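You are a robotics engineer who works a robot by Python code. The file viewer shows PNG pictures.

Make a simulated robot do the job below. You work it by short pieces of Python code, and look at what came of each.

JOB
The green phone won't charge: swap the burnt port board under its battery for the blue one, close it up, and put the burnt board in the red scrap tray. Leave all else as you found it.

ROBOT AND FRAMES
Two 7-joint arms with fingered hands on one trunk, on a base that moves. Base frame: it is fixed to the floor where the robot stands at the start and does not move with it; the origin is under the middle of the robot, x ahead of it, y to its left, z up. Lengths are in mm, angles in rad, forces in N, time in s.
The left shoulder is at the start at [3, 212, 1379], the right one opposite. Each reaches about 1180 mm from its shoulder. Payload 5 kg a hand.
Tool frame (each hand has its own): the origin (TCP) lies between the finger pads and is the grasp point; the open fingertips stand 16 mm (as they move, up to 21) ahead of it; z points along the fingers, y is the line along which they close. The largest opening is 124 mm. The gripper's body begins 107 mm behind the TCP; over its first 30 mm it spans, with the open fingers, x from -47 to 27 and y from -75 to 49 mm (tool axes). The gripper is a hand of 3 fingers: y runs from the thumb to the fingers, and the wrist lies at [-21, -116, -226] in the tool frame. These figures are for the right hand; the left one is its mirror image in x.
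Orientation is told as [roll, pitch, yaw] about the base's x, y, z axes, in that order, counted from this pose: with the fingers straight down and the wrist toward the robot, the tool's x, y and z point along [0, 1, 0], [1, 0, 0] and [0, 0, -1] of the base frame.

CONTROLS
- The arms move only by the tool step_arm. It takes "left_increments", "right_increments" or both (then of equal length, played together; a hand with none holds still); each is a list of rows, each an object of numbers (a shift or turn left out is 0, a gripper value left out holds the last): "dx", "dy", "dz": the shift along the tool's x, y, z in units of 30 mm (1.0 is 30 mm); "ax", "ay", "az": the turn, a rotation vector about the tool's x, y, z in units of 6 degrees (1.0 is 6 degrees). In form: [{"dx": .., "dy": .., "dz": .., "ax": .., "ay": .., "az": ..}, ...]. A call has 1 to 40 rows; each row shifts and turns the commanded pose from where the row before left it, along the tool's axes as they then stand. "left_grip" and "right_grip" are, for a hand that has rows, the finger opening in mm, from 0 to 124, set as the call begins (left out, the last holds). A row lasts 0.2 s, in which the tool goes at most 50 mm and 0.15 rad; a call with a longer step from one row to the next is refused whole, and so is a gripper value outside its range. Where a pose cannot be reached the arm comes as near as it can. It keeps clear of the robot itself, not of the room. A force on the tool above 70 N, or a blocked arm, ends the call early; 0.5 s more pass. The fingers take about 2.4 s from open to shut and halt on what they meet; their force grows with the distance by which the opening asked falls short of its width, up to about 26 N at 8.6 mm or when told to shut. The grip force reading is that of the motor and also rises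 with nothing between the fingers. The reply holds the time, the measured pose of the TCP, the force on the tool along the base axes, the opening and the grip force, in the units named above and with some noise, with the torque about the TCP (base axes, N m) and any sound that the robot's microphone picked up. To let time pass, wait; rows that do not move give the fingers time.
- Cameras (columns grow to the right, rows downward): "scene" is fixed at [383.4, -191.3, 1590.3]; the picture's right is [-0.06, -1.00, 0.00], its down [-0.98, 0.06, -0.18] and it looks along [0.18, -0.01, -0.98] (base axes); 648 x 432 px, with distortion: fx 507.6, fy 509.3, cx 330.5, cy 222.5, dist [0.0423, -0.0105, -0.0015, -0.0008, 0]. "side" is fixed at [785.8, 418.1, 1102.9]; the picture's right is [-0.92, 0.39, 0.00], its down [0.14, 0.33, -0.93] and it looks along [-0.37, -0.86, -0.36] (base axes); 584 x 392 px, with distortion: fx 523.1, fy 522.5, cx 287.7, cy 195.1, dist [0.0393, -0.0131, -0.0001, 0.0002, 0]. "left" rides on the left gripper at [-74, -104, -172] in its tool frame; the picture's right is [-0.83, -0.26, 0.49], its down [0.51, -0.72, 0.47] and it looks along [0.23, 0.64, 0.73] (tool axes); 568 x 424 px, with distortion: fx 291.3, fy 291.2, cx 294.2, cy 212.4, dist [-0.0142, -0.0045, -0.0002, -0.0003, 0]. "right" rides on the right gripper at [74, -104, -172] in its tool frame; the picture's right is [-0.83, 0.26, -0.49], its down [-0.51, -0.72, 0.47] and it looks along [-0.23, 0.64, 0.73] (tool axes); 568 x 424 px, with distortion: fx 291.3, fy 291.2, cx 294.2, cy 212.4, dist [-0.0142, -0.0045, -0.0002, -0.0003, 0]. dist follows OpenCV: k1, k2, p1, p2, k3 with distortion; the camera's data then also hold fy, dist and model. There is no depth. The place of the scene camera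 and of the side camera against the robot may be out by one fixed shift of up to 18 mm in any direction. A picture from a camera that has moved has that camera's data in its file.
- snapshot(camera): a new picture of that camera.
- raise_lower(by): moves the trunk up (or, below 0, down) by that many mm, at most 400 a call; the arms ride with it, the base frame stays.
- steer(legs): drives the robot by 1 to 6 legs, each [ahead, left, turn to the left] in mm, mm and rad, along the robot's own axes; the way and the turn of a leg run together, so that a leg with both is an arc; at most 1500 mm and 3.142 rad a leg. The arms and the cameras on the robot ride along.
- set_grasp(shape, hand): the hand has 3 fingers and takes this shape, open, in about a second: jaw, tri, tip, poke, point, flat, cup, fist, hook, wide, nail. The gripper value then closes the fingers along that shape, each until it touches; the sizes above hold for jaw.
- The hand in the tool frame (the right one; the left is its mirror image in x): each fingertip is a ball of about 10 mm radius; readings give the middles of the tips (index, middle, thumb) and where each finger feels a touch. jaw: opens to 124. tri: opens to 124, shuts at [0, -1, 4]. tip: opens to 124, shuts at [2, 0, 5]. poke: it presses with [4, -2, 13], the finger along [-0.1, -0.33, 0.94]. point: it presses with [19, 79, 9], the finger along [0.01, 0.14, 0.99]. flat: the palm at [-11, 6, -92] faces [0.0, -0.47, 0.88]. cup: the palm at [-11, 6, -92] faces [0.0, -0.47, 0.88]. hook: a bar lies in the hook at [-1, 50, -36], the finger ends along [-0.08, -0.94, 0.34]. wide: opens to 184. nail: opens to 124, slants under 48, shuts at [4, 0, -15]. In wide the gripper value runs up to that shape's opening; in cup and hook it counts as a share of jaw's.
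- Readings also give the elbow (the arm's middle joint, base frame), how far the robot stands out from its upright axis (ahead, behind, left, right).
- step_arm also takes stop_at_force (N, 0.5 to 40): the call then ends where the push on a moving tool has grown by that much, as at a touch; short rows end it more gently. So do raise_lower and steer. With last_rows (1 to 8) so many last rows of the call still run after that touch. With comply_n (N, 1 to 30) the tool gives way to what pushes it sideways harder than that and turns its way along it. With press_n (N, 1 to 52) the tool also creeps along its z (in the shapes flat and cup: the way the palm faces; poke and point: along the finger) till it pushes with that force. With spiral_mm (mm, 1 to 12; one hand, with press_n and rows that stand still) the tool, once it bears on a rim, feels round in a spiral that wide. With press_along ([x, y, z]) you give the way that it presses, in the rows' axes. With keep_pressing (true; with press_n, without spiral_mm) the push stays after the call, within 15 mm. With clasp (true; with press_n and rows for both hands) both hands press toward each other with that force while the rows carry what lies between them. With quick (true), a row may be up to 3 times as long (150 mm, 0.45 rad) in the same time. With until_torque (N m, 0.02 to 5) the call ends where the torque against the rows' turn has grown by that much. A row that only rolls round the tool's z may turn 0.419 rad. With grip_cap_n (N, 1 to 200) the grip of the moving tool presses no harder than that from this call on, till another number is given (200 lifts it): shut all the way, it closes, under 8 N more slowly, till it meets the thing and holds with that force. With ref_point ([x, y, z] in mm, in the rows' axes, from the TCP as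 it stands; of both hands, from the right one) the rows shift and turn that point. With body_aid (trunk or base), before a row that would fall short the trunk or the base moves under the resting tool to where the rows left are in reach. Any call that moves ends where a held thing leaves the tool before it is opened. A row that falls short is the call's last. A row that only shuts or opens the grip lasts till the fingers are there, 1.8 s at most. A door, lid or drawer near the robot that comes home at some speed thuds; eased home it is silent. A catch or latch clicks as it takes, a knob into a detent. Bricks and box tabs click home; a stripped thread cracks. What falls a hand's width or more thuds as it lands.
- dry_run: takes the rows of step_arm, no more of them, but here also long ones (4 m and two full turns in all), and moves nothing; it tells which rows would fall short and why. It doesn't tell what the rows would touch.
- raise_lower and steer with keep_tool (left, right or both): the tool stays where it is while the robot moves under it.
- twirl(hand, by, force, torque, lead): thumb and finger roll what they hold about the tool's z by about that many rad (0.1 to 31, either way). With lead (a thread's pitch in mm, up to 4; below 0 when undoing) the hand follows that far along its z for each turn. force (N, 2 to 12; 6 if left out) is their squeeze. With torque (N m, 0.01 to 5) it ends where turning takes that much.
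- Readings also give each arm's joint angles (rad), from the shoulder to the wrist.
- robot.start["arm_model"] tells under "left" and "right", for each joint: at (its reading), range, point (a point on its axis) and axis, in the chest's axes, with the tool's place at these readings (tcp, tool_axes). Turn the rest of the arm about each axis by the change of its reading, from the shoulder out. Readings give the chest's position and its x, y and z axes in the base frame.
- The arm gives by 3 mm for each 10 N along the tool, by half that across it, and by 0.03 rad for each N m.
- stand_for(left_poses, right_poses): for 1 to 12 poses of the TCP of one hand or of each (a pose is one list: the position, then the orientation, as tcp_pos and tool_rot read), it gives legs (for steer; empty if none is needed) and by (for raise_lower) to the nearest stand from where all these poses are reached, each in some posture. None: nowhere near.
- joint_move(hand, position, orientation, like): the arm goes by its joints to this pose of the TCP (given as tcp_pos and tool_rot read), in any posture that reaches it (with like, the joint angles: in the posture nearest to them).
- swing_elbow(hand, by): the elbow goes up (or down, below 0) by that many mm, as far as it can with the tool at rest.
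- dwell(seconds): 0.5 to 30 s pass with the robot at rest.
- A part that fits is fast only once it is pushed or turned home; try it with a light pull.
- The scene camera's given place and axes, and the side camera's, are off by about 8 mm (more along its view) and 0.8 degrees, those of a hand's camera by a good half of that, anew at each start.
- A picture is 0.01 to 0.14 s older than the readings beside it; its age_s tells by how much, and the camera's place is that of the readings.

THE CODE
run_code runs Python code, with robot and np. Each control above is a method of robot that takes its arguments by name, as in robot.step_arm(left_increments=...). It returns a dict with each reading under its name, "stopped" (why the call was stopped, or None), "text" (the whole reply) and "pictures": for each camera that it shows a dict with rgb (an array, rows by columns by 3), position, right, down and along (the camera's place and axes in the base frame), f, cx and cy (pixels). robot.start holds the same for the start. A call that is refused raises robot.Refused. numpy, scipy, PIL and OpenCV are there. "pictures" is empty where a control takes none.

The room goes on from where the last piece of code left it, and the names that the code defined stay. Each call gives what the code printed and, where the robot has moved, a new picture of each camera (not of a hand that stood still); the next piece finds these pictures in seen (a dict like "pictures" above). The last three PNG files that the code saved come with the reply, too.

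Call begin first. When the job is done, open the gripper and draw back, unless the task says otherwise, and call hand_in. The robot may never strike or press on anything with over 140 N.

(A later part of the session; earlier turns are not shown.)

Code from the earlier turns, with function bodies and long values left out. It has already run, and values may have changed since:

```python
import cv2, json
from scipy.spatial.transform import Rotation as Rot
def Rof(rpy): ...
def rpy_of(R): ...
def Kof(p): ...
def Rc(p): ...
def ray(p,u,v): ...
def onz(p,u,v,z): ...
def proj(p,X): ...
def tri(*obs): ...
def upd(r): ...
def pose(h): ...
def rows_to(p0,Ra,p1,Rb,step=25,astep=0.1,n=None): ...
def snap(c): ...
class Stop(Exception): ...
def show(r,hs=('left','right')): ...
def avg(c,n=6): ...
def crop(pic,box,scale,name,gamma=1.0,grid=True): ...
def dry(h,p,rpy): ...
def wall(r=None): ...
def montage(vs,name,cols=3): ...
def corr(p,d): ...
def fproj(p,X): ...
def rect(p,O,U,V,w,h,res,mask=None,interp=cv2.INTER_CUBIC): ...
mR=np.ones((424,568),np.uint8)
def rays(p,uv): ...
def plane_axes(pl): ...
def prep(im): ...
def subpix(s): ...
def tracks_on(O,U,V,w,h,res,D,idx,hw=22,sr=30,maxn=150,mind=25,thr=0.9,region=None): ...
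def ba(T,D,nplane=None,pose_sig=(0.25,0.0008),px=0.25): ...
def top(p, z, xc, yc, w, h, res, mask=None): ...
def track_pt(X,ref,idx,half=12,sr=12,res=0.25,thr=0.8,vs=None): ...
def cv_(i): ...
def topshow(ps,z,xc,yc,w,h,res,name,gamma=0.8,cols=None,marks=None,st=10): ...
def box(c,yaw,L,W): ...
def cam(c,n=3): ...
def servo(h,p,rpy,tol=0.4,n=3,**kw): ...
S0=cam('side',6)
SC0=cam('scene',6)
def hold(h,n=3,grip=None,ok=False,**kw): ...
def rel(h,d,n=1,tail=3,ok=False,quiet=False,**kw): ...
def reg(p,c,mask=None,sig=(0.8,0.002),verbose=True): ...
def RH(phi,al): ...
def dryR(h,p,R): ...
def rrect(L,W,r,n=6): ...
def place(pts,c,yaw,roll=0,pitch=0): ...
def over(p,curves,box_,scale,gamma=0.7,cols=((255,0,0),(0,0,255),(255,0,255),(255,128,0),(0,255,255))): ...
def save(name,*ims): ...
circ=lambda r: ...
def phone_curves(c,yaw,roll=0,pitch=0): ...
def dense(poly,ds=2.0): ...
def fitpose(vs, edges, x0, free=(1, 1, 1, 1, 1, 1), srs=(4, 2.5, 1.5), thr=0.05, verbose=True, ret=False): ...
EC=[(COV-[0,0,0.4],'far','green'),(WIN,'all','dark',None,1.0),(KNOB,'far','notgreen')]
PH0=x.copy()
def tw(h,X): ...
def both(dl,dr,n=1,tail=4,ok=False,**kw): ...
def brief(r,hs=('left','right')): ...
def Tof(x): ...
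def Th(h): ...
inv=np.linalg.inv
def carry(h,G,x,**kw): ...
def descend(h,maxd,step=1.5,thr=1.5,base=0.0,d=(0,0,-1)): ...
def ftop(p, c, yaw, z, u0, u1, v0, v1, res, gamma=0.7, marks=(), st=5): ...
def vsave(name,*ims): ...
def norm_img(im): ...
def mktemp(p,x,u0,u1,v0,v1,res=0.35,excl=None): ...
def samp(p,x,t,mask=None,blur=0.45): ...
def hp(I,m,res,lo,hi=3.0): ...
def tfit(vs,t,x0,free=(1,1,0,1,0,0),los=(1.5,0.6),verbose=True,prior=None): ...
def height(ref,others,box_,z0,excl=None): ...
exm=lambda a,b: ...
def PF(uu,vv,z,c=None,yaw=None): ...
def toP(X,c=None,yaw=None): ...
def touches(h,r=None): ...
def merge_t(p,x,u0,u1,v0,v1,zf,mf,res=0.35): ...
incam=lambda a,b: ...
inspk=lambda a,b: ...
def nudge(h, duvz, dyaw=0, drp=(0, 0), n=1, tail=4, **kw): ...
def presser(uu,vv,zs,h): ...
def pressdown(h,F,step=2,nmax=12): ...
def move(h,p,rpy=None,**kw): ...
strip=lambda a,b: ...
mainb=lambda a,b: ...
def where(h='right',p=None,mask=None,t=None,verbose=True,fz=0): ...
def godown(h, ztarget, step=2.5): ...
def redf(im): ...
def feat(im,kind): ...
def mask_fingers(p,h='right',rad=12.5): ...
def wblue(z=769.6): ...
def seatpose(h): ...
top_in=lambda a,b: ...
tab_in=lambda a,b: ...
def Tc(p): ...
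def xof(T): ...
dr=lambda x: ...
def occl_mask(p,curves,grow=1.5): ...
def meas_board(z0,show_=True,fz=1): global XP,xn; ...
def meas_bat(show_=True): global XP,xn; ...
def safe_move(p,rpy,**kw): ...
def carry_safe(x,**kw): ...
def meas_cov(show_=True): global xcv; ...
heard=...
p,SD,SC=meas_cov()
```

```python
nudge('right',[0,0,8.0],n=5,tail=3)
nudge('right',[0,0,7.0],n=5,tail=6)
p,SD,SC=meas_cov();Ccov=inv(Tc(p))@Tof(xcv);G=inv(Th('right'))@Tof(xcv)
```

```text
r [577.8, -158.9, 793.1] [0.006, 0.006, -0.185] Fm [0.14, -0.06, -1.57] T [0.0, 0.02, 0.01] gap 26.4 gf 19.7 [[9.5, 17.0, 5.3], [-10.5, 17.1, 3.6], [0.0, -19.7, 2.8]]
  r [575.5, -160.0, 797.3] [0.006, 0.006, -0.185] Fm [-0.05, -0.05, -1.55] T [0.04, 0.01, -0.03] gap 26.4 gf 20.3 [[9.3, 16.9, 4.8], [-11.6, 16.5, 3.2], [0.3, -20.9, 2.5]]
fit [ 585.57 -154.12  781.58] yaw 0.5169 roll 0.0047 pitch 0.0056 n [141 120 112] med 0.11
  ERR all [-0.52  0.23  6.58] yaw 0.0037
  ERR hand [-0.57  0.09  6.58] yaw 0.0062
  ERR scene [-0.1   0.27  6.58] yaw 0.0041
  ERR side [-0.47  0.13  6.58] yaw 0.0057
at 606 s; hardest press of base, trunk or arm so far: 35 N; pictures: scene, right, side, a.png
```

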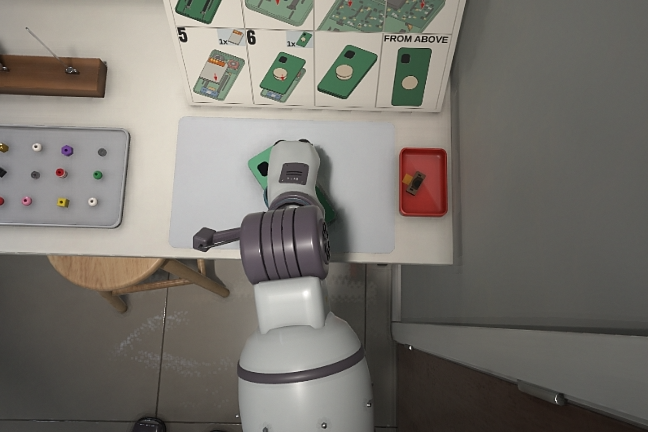

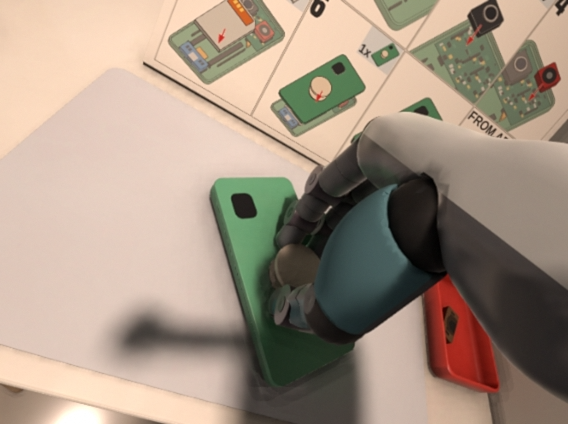

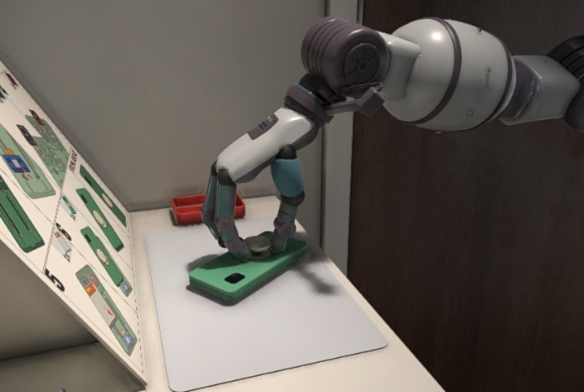

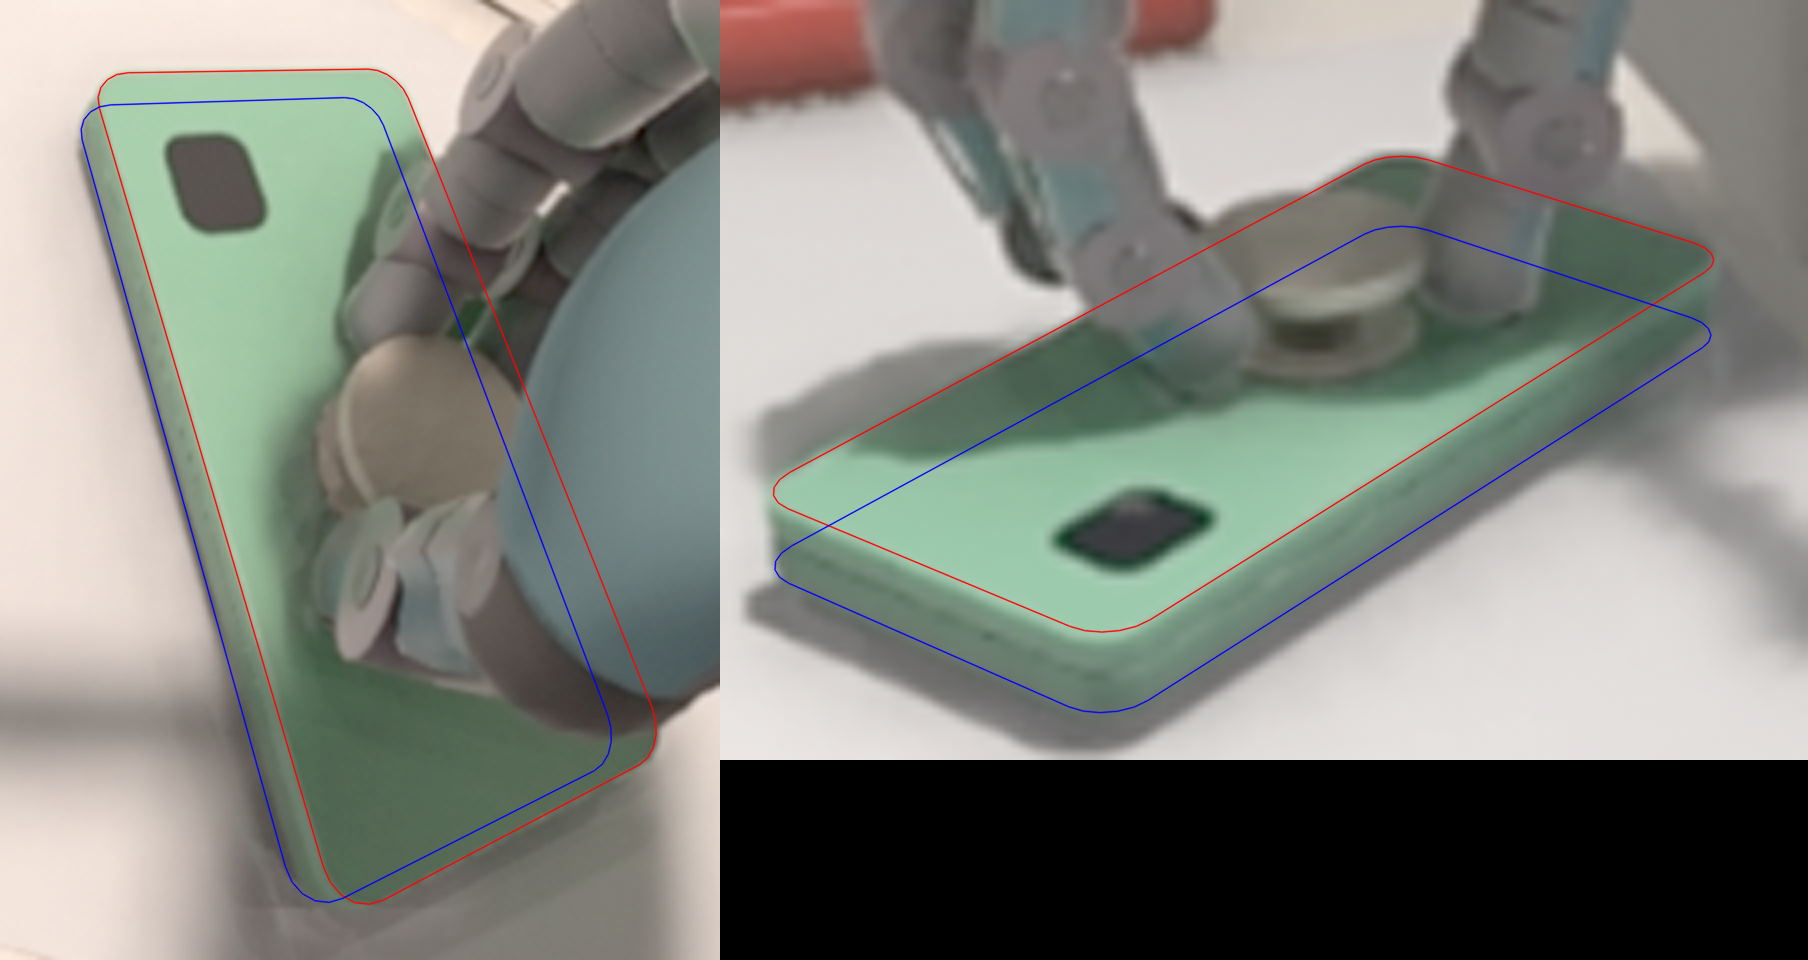

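```python
carry_safe(np.r_[PH0[:2],782.5,PH0[3],0.003,-0.006],step=3,astep=0.025,tail=4);print(wall())
def meas_ph():
    global xcv
    p=reg(cam('right',4),'right',verbose=False);SD=cam('side',6);SC=cam('scene',5);mkt=mR*mask_fingers(p)
    xcv=fitpose([(SD,None),(p,mkt),(SC,None)],EC[:2],xof(Tc(p)@Ccov));print('  from start pose',xcv-PH0);return p,SD,SC
p,SD,SC=meas_ph()
```

```text
t 613.6 stopped: None
  right pos [586.4, -189.5, 798.8] rot [0.01, -0.001, -0.787] F [0.2, 0.7, -1.6] T [-0.02, 0.04, -0.01] gap 26.9 gf 19.8 elb [54.1, -102.3, 935.6]
  * left_mean force [-0.06, 0.03, -0.09]
  * right_mean force [-0.03, 0.17, -1.77]
  * right_touch [[9.3, 16.9, 4.6], [-11.3, 17.5, 3.8], [1.2, -19.5, 2.1]]
167.56900000000002
fit [ 598.35 -191.35  781.56] yaw -0.0812 roll 0.0163 pitch -0.0158 n [145 119  93] med 0.18
  from start pose [-1.73 -1.52  6.7   0.01  0.01 -0.02]
at 614 s; hardest press of base, trunk or arm so far: 35 N; pictures: scene, right, side
```

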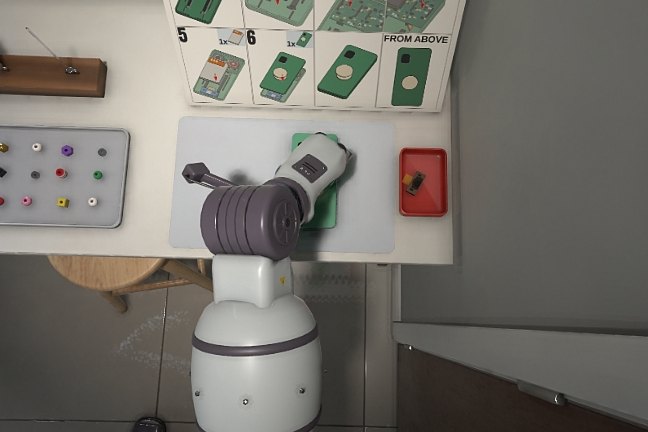

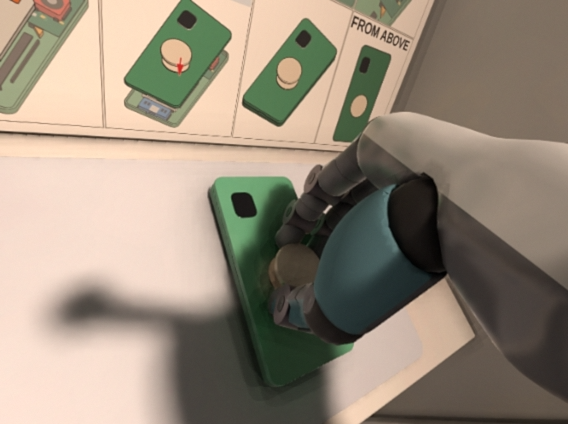

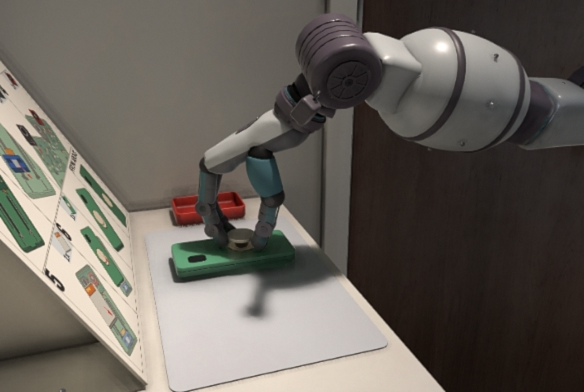

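```python
p0,Ra=pose('right')
move('right',p0+[1.5,1.3,-4],Rot.from_rotvec([-0.005,0.01,0]).as_matrix()@Ra,step=1.2,tail=4,quiet=True)
for k in range(7):
    r=nudge('right',[0,0,-1.3],n=2,tail=3)
    if r['right_mean force'][2]>1.0: break
p,SD,SC=meas_ph()
```

```text
r [588.4, -187.8, 792.7] [0.006, 0.006, -0.788] Fm [0.13, -0.23, -1.36] T [-0.01, -0.02, -0.03] gap 26.9 gf 20.2 [[8.7, 18.0, 4.8], [-11.6, 17.9, 4.2], [1.0, -20.0, 3.2]]
  r [588.9, -188.2, 791.3] [0.006, 0.006, -0.788] Fm [0.06, 0.02, -1.61] T [0.02, -0.03, -0.01] gap 26.9 gf 20.6 [[9.1, 17.4, 4.3], [-11.0, 17.0, 3.9], [1.6, -20.7, 2.3]]
  r [588.3, -186.0, 790.3] [0.006, 0.004, -0.788] Fm [0.54, -0.39, -1.06] T [-0.04, -0.05, -0.02] gap 26.9 gf 19.8 [[10.6, 18.2, 6.1], [-11.6, 16.3, 3.5], [0.8, -18.9, 3.1]]
  r [589.2, -187.2, 790.5] [0.006, 0.0, -0.785] Fm [-0.23, -0.74, 1.88] T [-0.1, -0.12, 0.01] gap 27.1 gf 20.2 [[9.2, 17.8, 7.4], [-11.4, 16.5, 5.4], [0.6, -19.9, 3.9]]
fit [ 599.91 -189.07  774.18] yaw -0.0817 roll 0.0134 pitch -0.0116 n [145 119  57] med 0.16
  from start pose [-0.18  0.76 -0.68  0.01  0.   -0.01]
at 620 s; hardest press of base, trunk or arm so far: 35 N; pictures: scene, right, side
```

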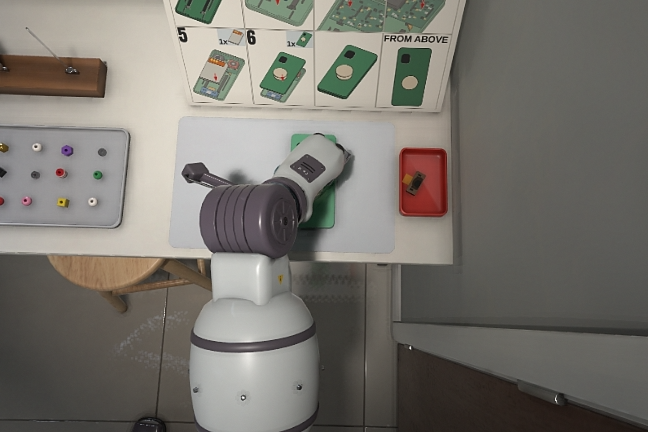

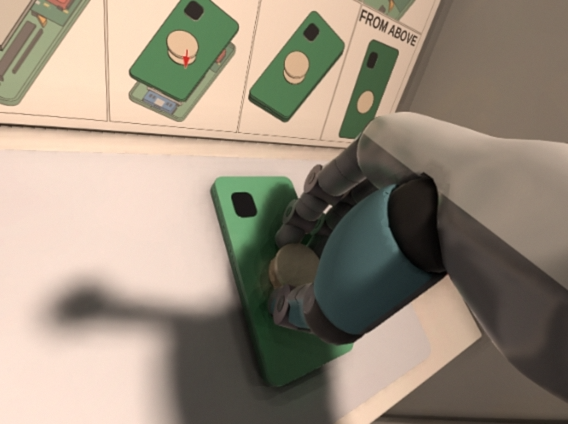

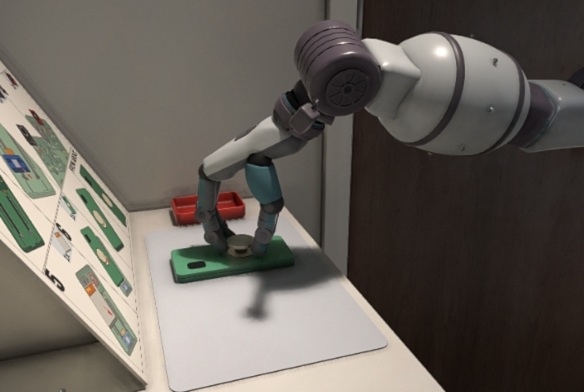

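```python
nudge('right',[0,0,0.9],n=1,tail=2)
hold('right',8,grip=56,ok=True)
nudge('right',[0,0,6],n=3,tail=1)
nudge('right',[0,0,30],n=5,tail=1)
nudge('right',[0,0,30],n=2,tail=3);print(wall())
```

```text
r [588.8, -187.0, 790.7] [0.004, 0.003, -0.786] Fm [0.56, -0.43, 0.69] T [-0.01, -0.08, 0.0] gap 27.1 gf 20.2 [[10.1, 18.4, 6.9], [-11.4, 16.8, 4.0], [0.7, -19.1, 3.6]]
t 623.2 stopped: None
  right pos [589.1, -186.8, 791.7] rot [0.005, 0.003, -0.789] F [-0.5, 0.1, 1.7] T [-0.02, -0.03, -0.01] gap 55.4 gf 0.2 elb [56.7, -93.5, 935.3]
  * left_mean force [-0.04, 0.0, 0.03]
  * right_mean force [-0.09, 0.01, 0.63]
  * right_touch [None, [-18.1, 35.3, 15.8], None]
  tips [[11.6, 38.1, 5.3], [-12.8, 37.4, 5.2], [-0.4, -39.1, 3.3]]
  r [588.5, -186.1, 796.8] [0.005, 0.003, -0.789] Fm None T [0.0, -0.02, 0.02] gap 56.5 gf 0.1 None
  r [587.7, -187.4, 827.3] [0.007, 0.003, -0.785] Fm None T [0.0, 0.02, -0.01] gap 56.5 gf 0.0 None
  r [587.9, -187.1, 857.3] [0.007, 0.003, -0.785] Fm [-0.09, -0.06, 0.17] T [0.06, 0.0, 0.01] gap 56.5 gf 0.1 None
161.88000000000002
at 627 s; hardest press of base, trunk or arm so far: 35 N; pictures: scene, right, side
```

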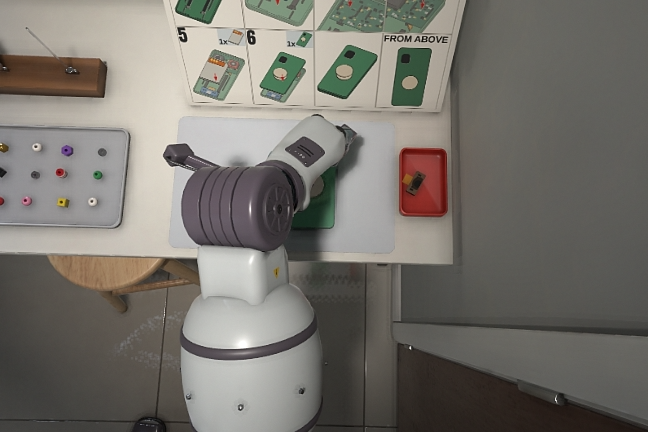

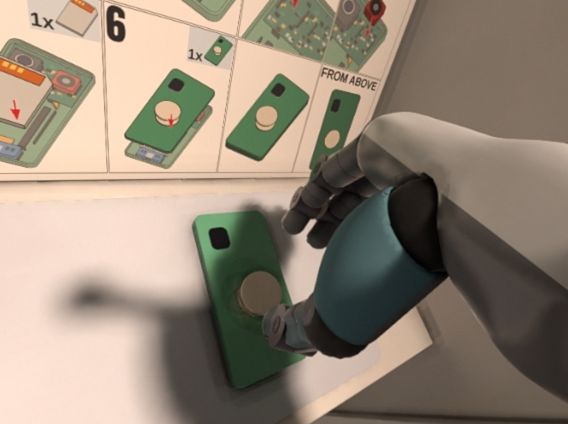

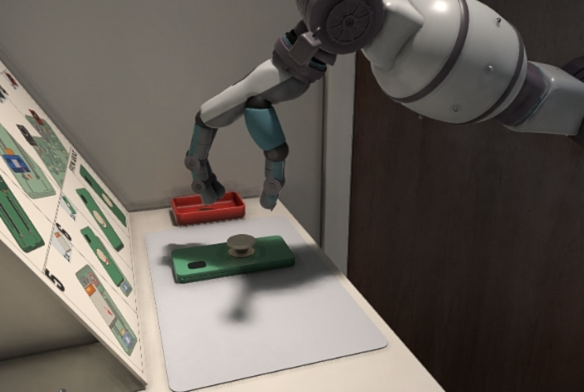

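```python
print(dryR('right',[420,-60,930],Rof([0,0,-0.8])))
safe_move([520,-120,900],[0,0,-0.8],quiet=True);print(wall())
safe_move([420,-60,930],[0,0,-0.8],tail=2);print(wall())
hold('right',8,grip=100,grip_cap_n=200)
SDf=cam('side',8);SCf=cam('scene',8)
xa=fitpose([(S0,None),(SC0,None)],EC[:2],PH0);xb_=fitpose([(SDf,None),(SCf,None)],EC[:2],PH0);print('final - start',xb_-xa)
u8=lambda q:np.clip(q['rgb'],0,255).astype(np.uint8)
save('a.png',u8(SC0),u8(SCf),np.clip(abs(SC0['rgb'].astype(float)-SCf['rgb'])*3,0,255).astype(np.uint8))
save('b.png',over(S0,[],(160,185,310,295),6,0.6),over(SDf,[],(160,185,310,295),6,0.6))
save('c.png',over(SC0,[],(160,100,470,270),3),over(SCf,[],(160,100,470,270),3))
```

```text
every row is in reach
right fingertips at the last pose, as now bent (base frame): [[458.0, -79.0, 925.0], [440.0, -96.0, 926.0], [395.0, -32.0, 928.0]]
183.671
t 633.4 stopped: None
  right pos [419.8, -60.9, 930.1] rot [-0.003, 0.0, -0.805] F [0.2, 0.6, -0.4] T [-0.01, 0.01, 0.01] gap 56.5 gf 0.1 elb [-39.6, -60.2, 911.9]
  * left_mean force [0.23, 0.24, 0.12]
  * right_mean force [-0.5, 0.35, 0.23]
201.236
t 636.5 stopped: None
  right pos [421.5, -60.1, 930.5] rot [-0.003, 0.0, -0.805] F [-0.3, -0.5, -0.1] T [0.0, 0.03, -0.03] gap 98.8 gf 0.2 elb [-35.4, -56.8, 910.9]
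  * left_mean force [0.07, -0.11, -0.03]
  * right_mean force [0.05, 0.01, 0.08]
  tips [[11.8, 58.9, 4.6], [-11.3, 58.5, 5.1], [-0.4, -60.6, 3.3]]
fit [ 600.08 -189.72  774.72] yaw -0.0889 roll 0.0046 pitch -0.0055 n [165 185] med 0.13
fit [ 599.5  -188.34  774.75] yaw -0.0898 roll 0.0053 pitch -0.0058 n [165 185] med 0.12
final - start [-0.58  1.38  0.03 -0.    0.   -0.  ]
at 637 s; hardest press of base, trunk or arm so far: 35 N; pictures: scene, right, side, a.png, b.png, c.png
```

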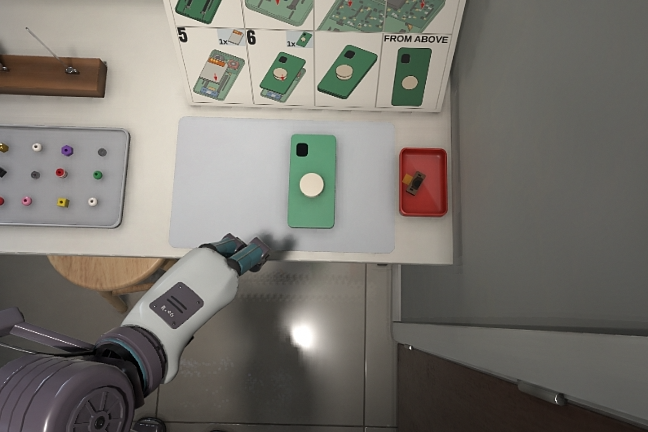

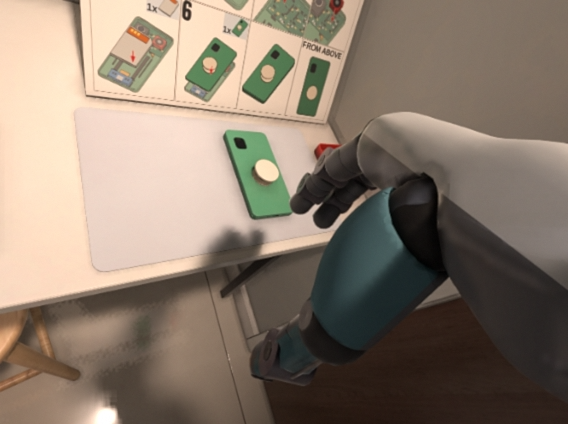

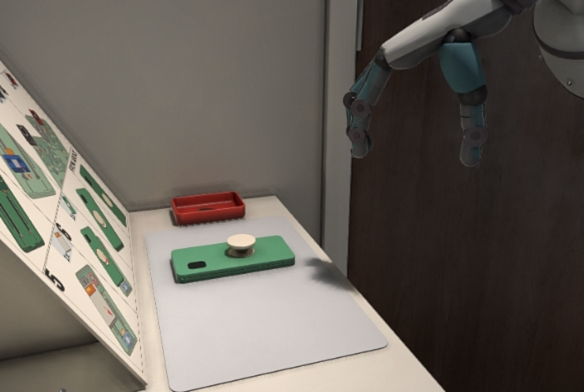

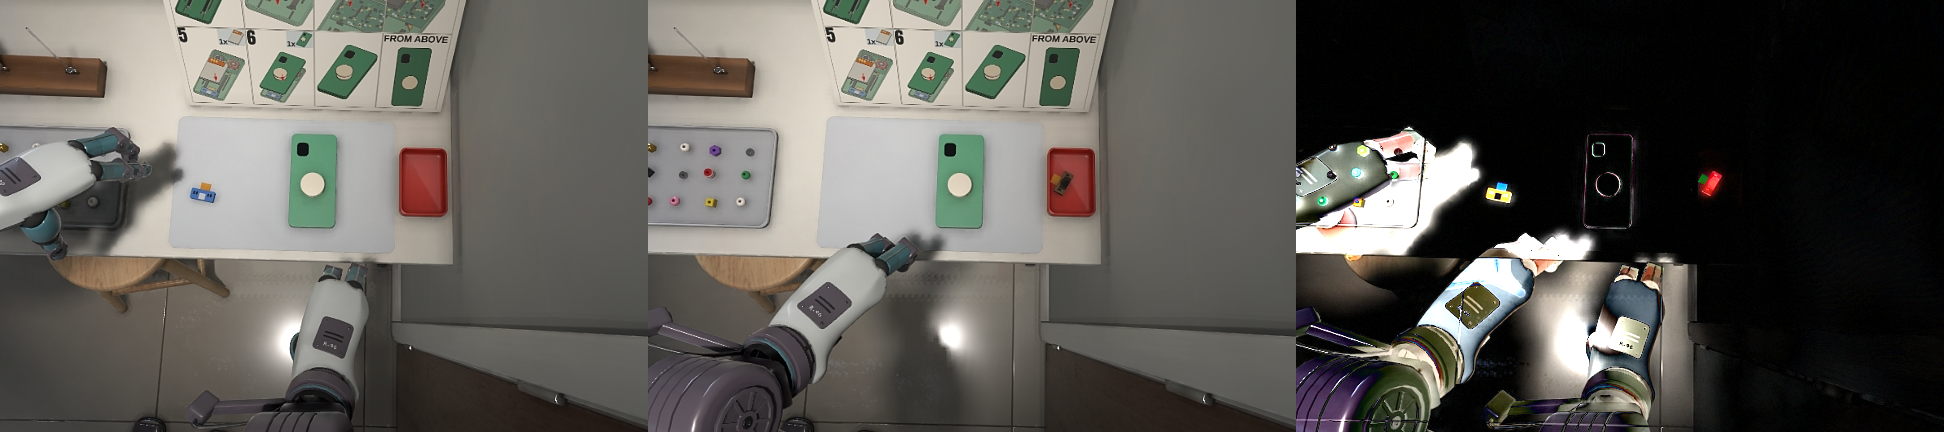

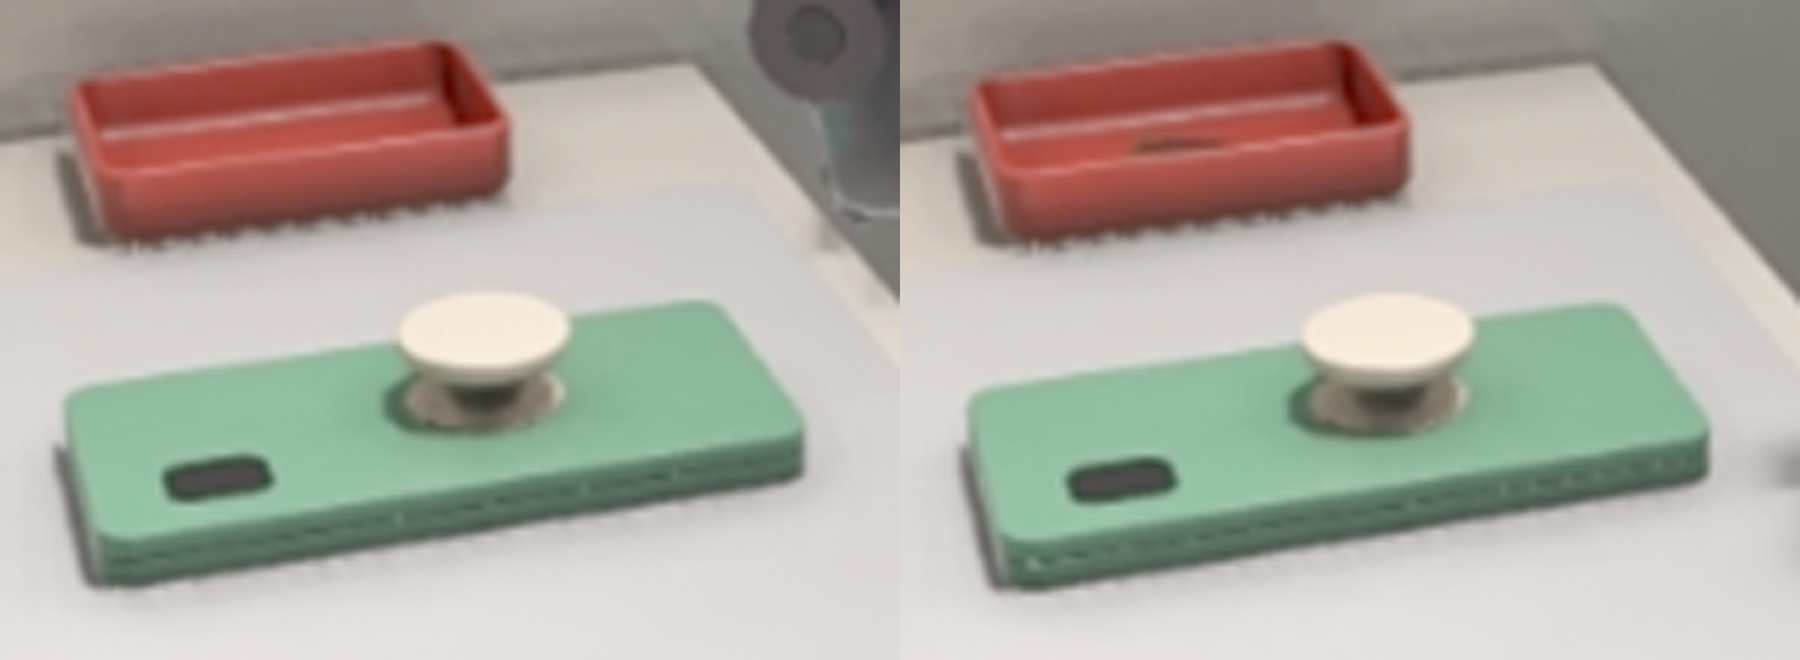

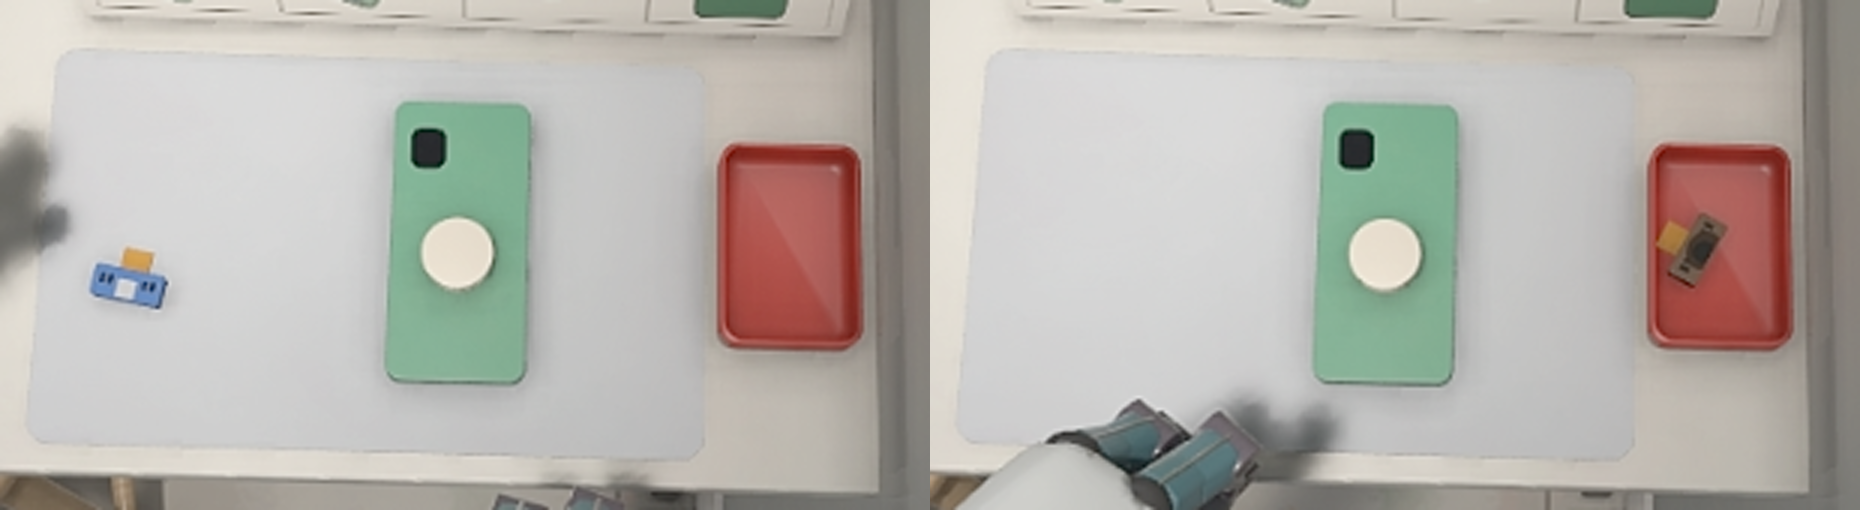

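```python
r=upd(robot.set_grasp(shape='jaw',hand='left'));print(r['stopped'],r['left_finger_gap'])
r=upd(robot.dwell(seconds=2));print(r['text'])
s0=robot.start['pictures']['scene']['rgb'];sf=cam('scene',5)['rgb']
up=lambda a:cv2.resize(np.clip(a[0:340,0:260],0,255).astype(np.uint8),None,fx=2.4,fy=2.4,interpolation=cv2.INTER_CUBIC)
save('a.png',up(s0),up(sf),up(abs(s0.astype(float)-sf)*3))
```

```text
None 115.0
time: 639.5
left_tcp_pos: [519.7, 401.0, 979.7]
left_tool_rot: [0.005, -0.004, -0.698]
left_ft_force: [-0.3, 0.0, 0.2]
left_mean force: [-0.06, -0.12, -0.06]
left_ft_torque: [-0.01, 0.01, -0.02]
left_finger_gap: 115.8
left_grasp_force: 0.1
left_shape: jaw
left_fingertips: [[-8.2, 71.7, 3.5], [15.0, 72.0, 5.2], [-1.2, -72.8, 2.4]]
left_joint angles: [0.351, 1.3, -0.597, 2.337, 0.812, -0.944, 0.564]
left_elbow: [232.8, 878.6, 1246.0]
right_tcp_pos: [421.4, -60.1, 930.5]
right_tool_rot: [-0.003, 0.0, -0.805]
right_ft_force: [0.2, 0.2, -0.4]
right_mean force: [0.06, 0.18, 0.03]
right_ft_torque: [-0.01, 0.01, 0.0]
right_finger_gap: 98.8
right_grasp_force: 0.1
right_shape: tri
right_fingertips: [[11.8, 58.9, 4.6], [-11.3, 58.5, 5.1], [-0.4, -60.6, 3.3]]
right_joint angles: [0.12, 0.227, -0.288, 2.304, -0.278, -1.815, 0.761]
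right_elbow: [-35.4, -56.8, 910.9]
trunk travel left (down, up): [-565.0, -2.0]
robot x, y, heading: [-4.0, 252.5, -0.251]
stands out: [564.0, 260.0, 758.0, 386.0]
chest position: [-17.7, 253.7, 1382.9]
chest axes: [[0.962, -0.2508, -0.1082], [0.2523, 0.9676, 0.0], [0.1047, -0.0273, 0.9941]]
hardest press of base, trunk or arm so far: 35 N
stops so far: 2
at 640 s; hardest press of base, trunk or arm so far: 35 N; pictures: scene, left, side, a.png
```

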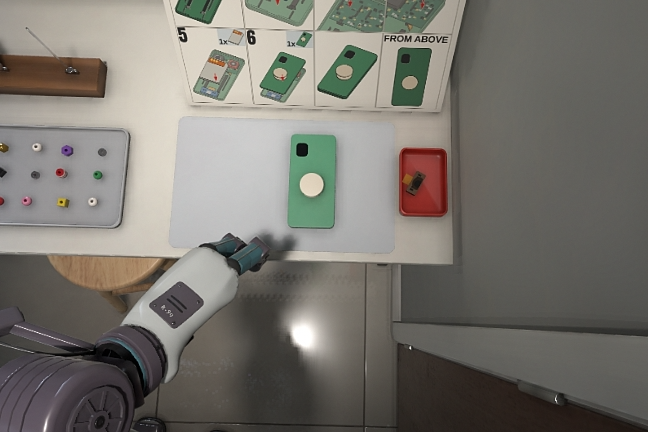

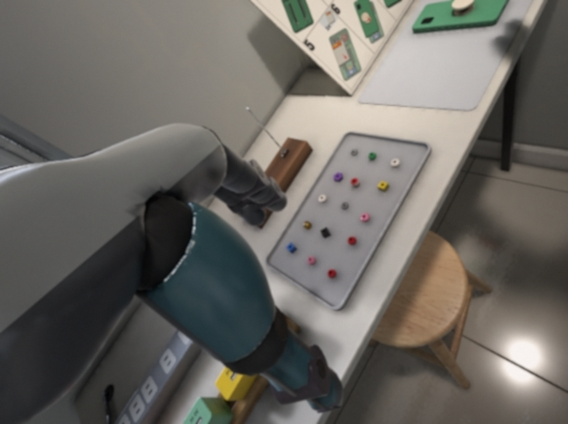

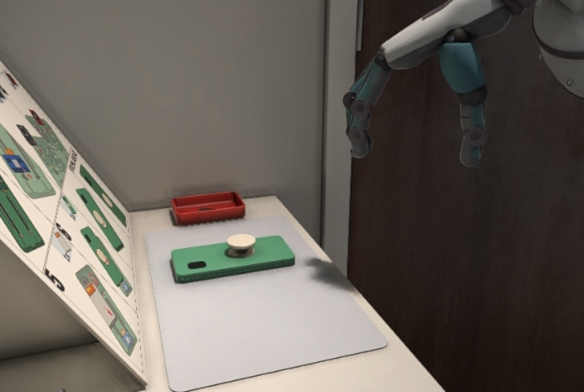

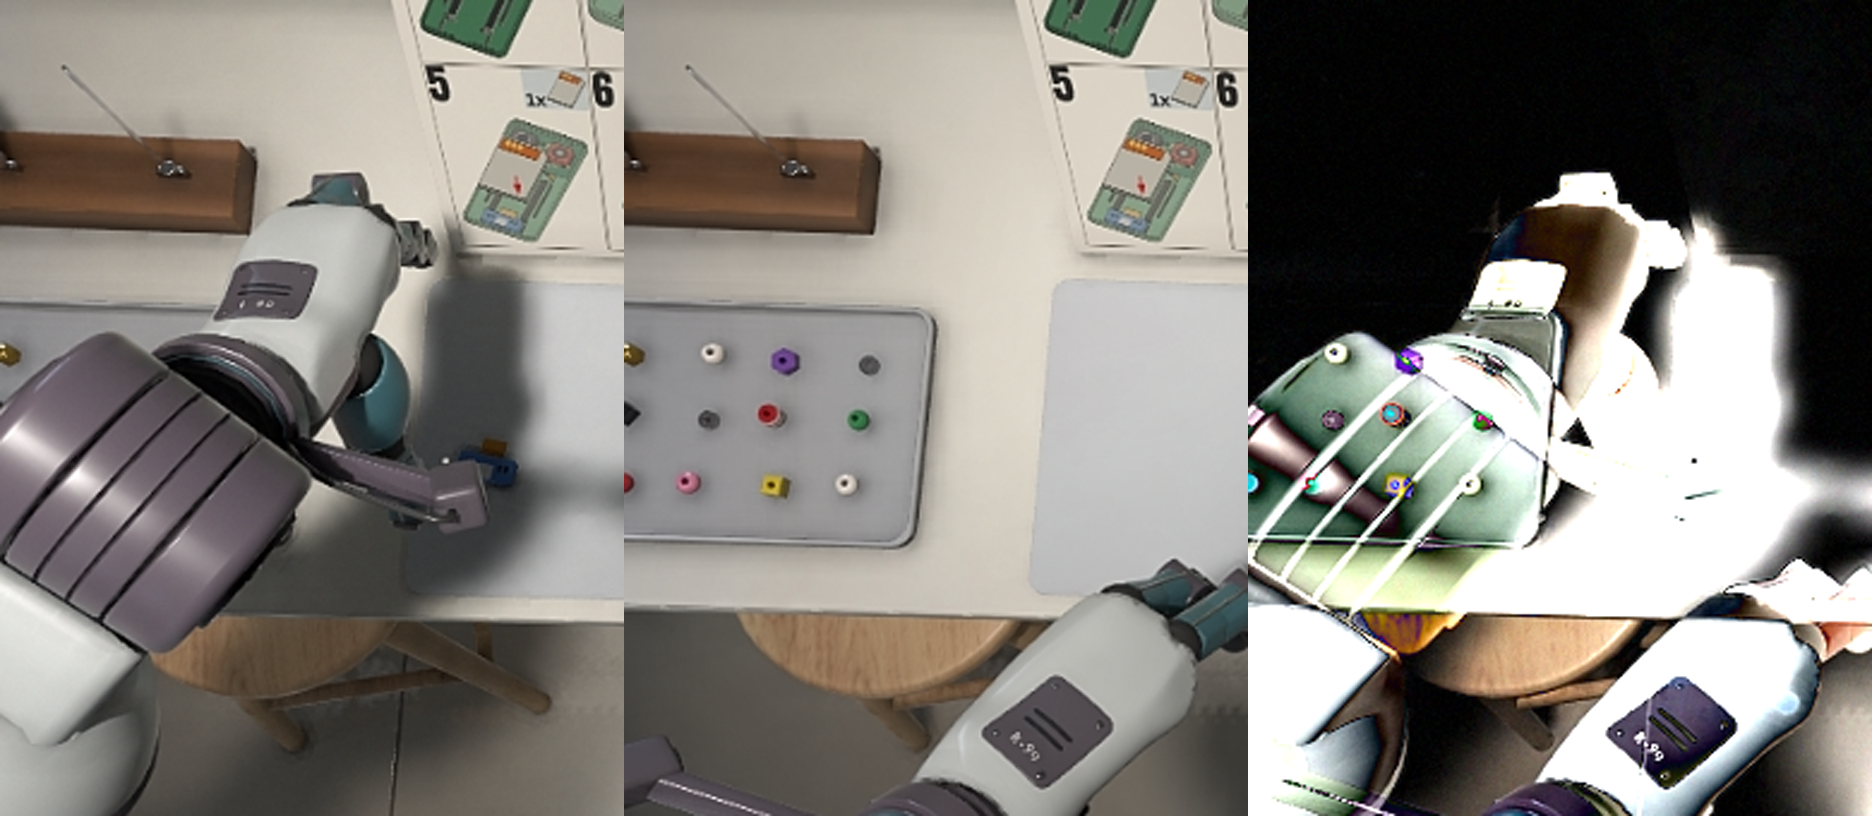

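Request:
hand_in()

```text
Handed in.
```

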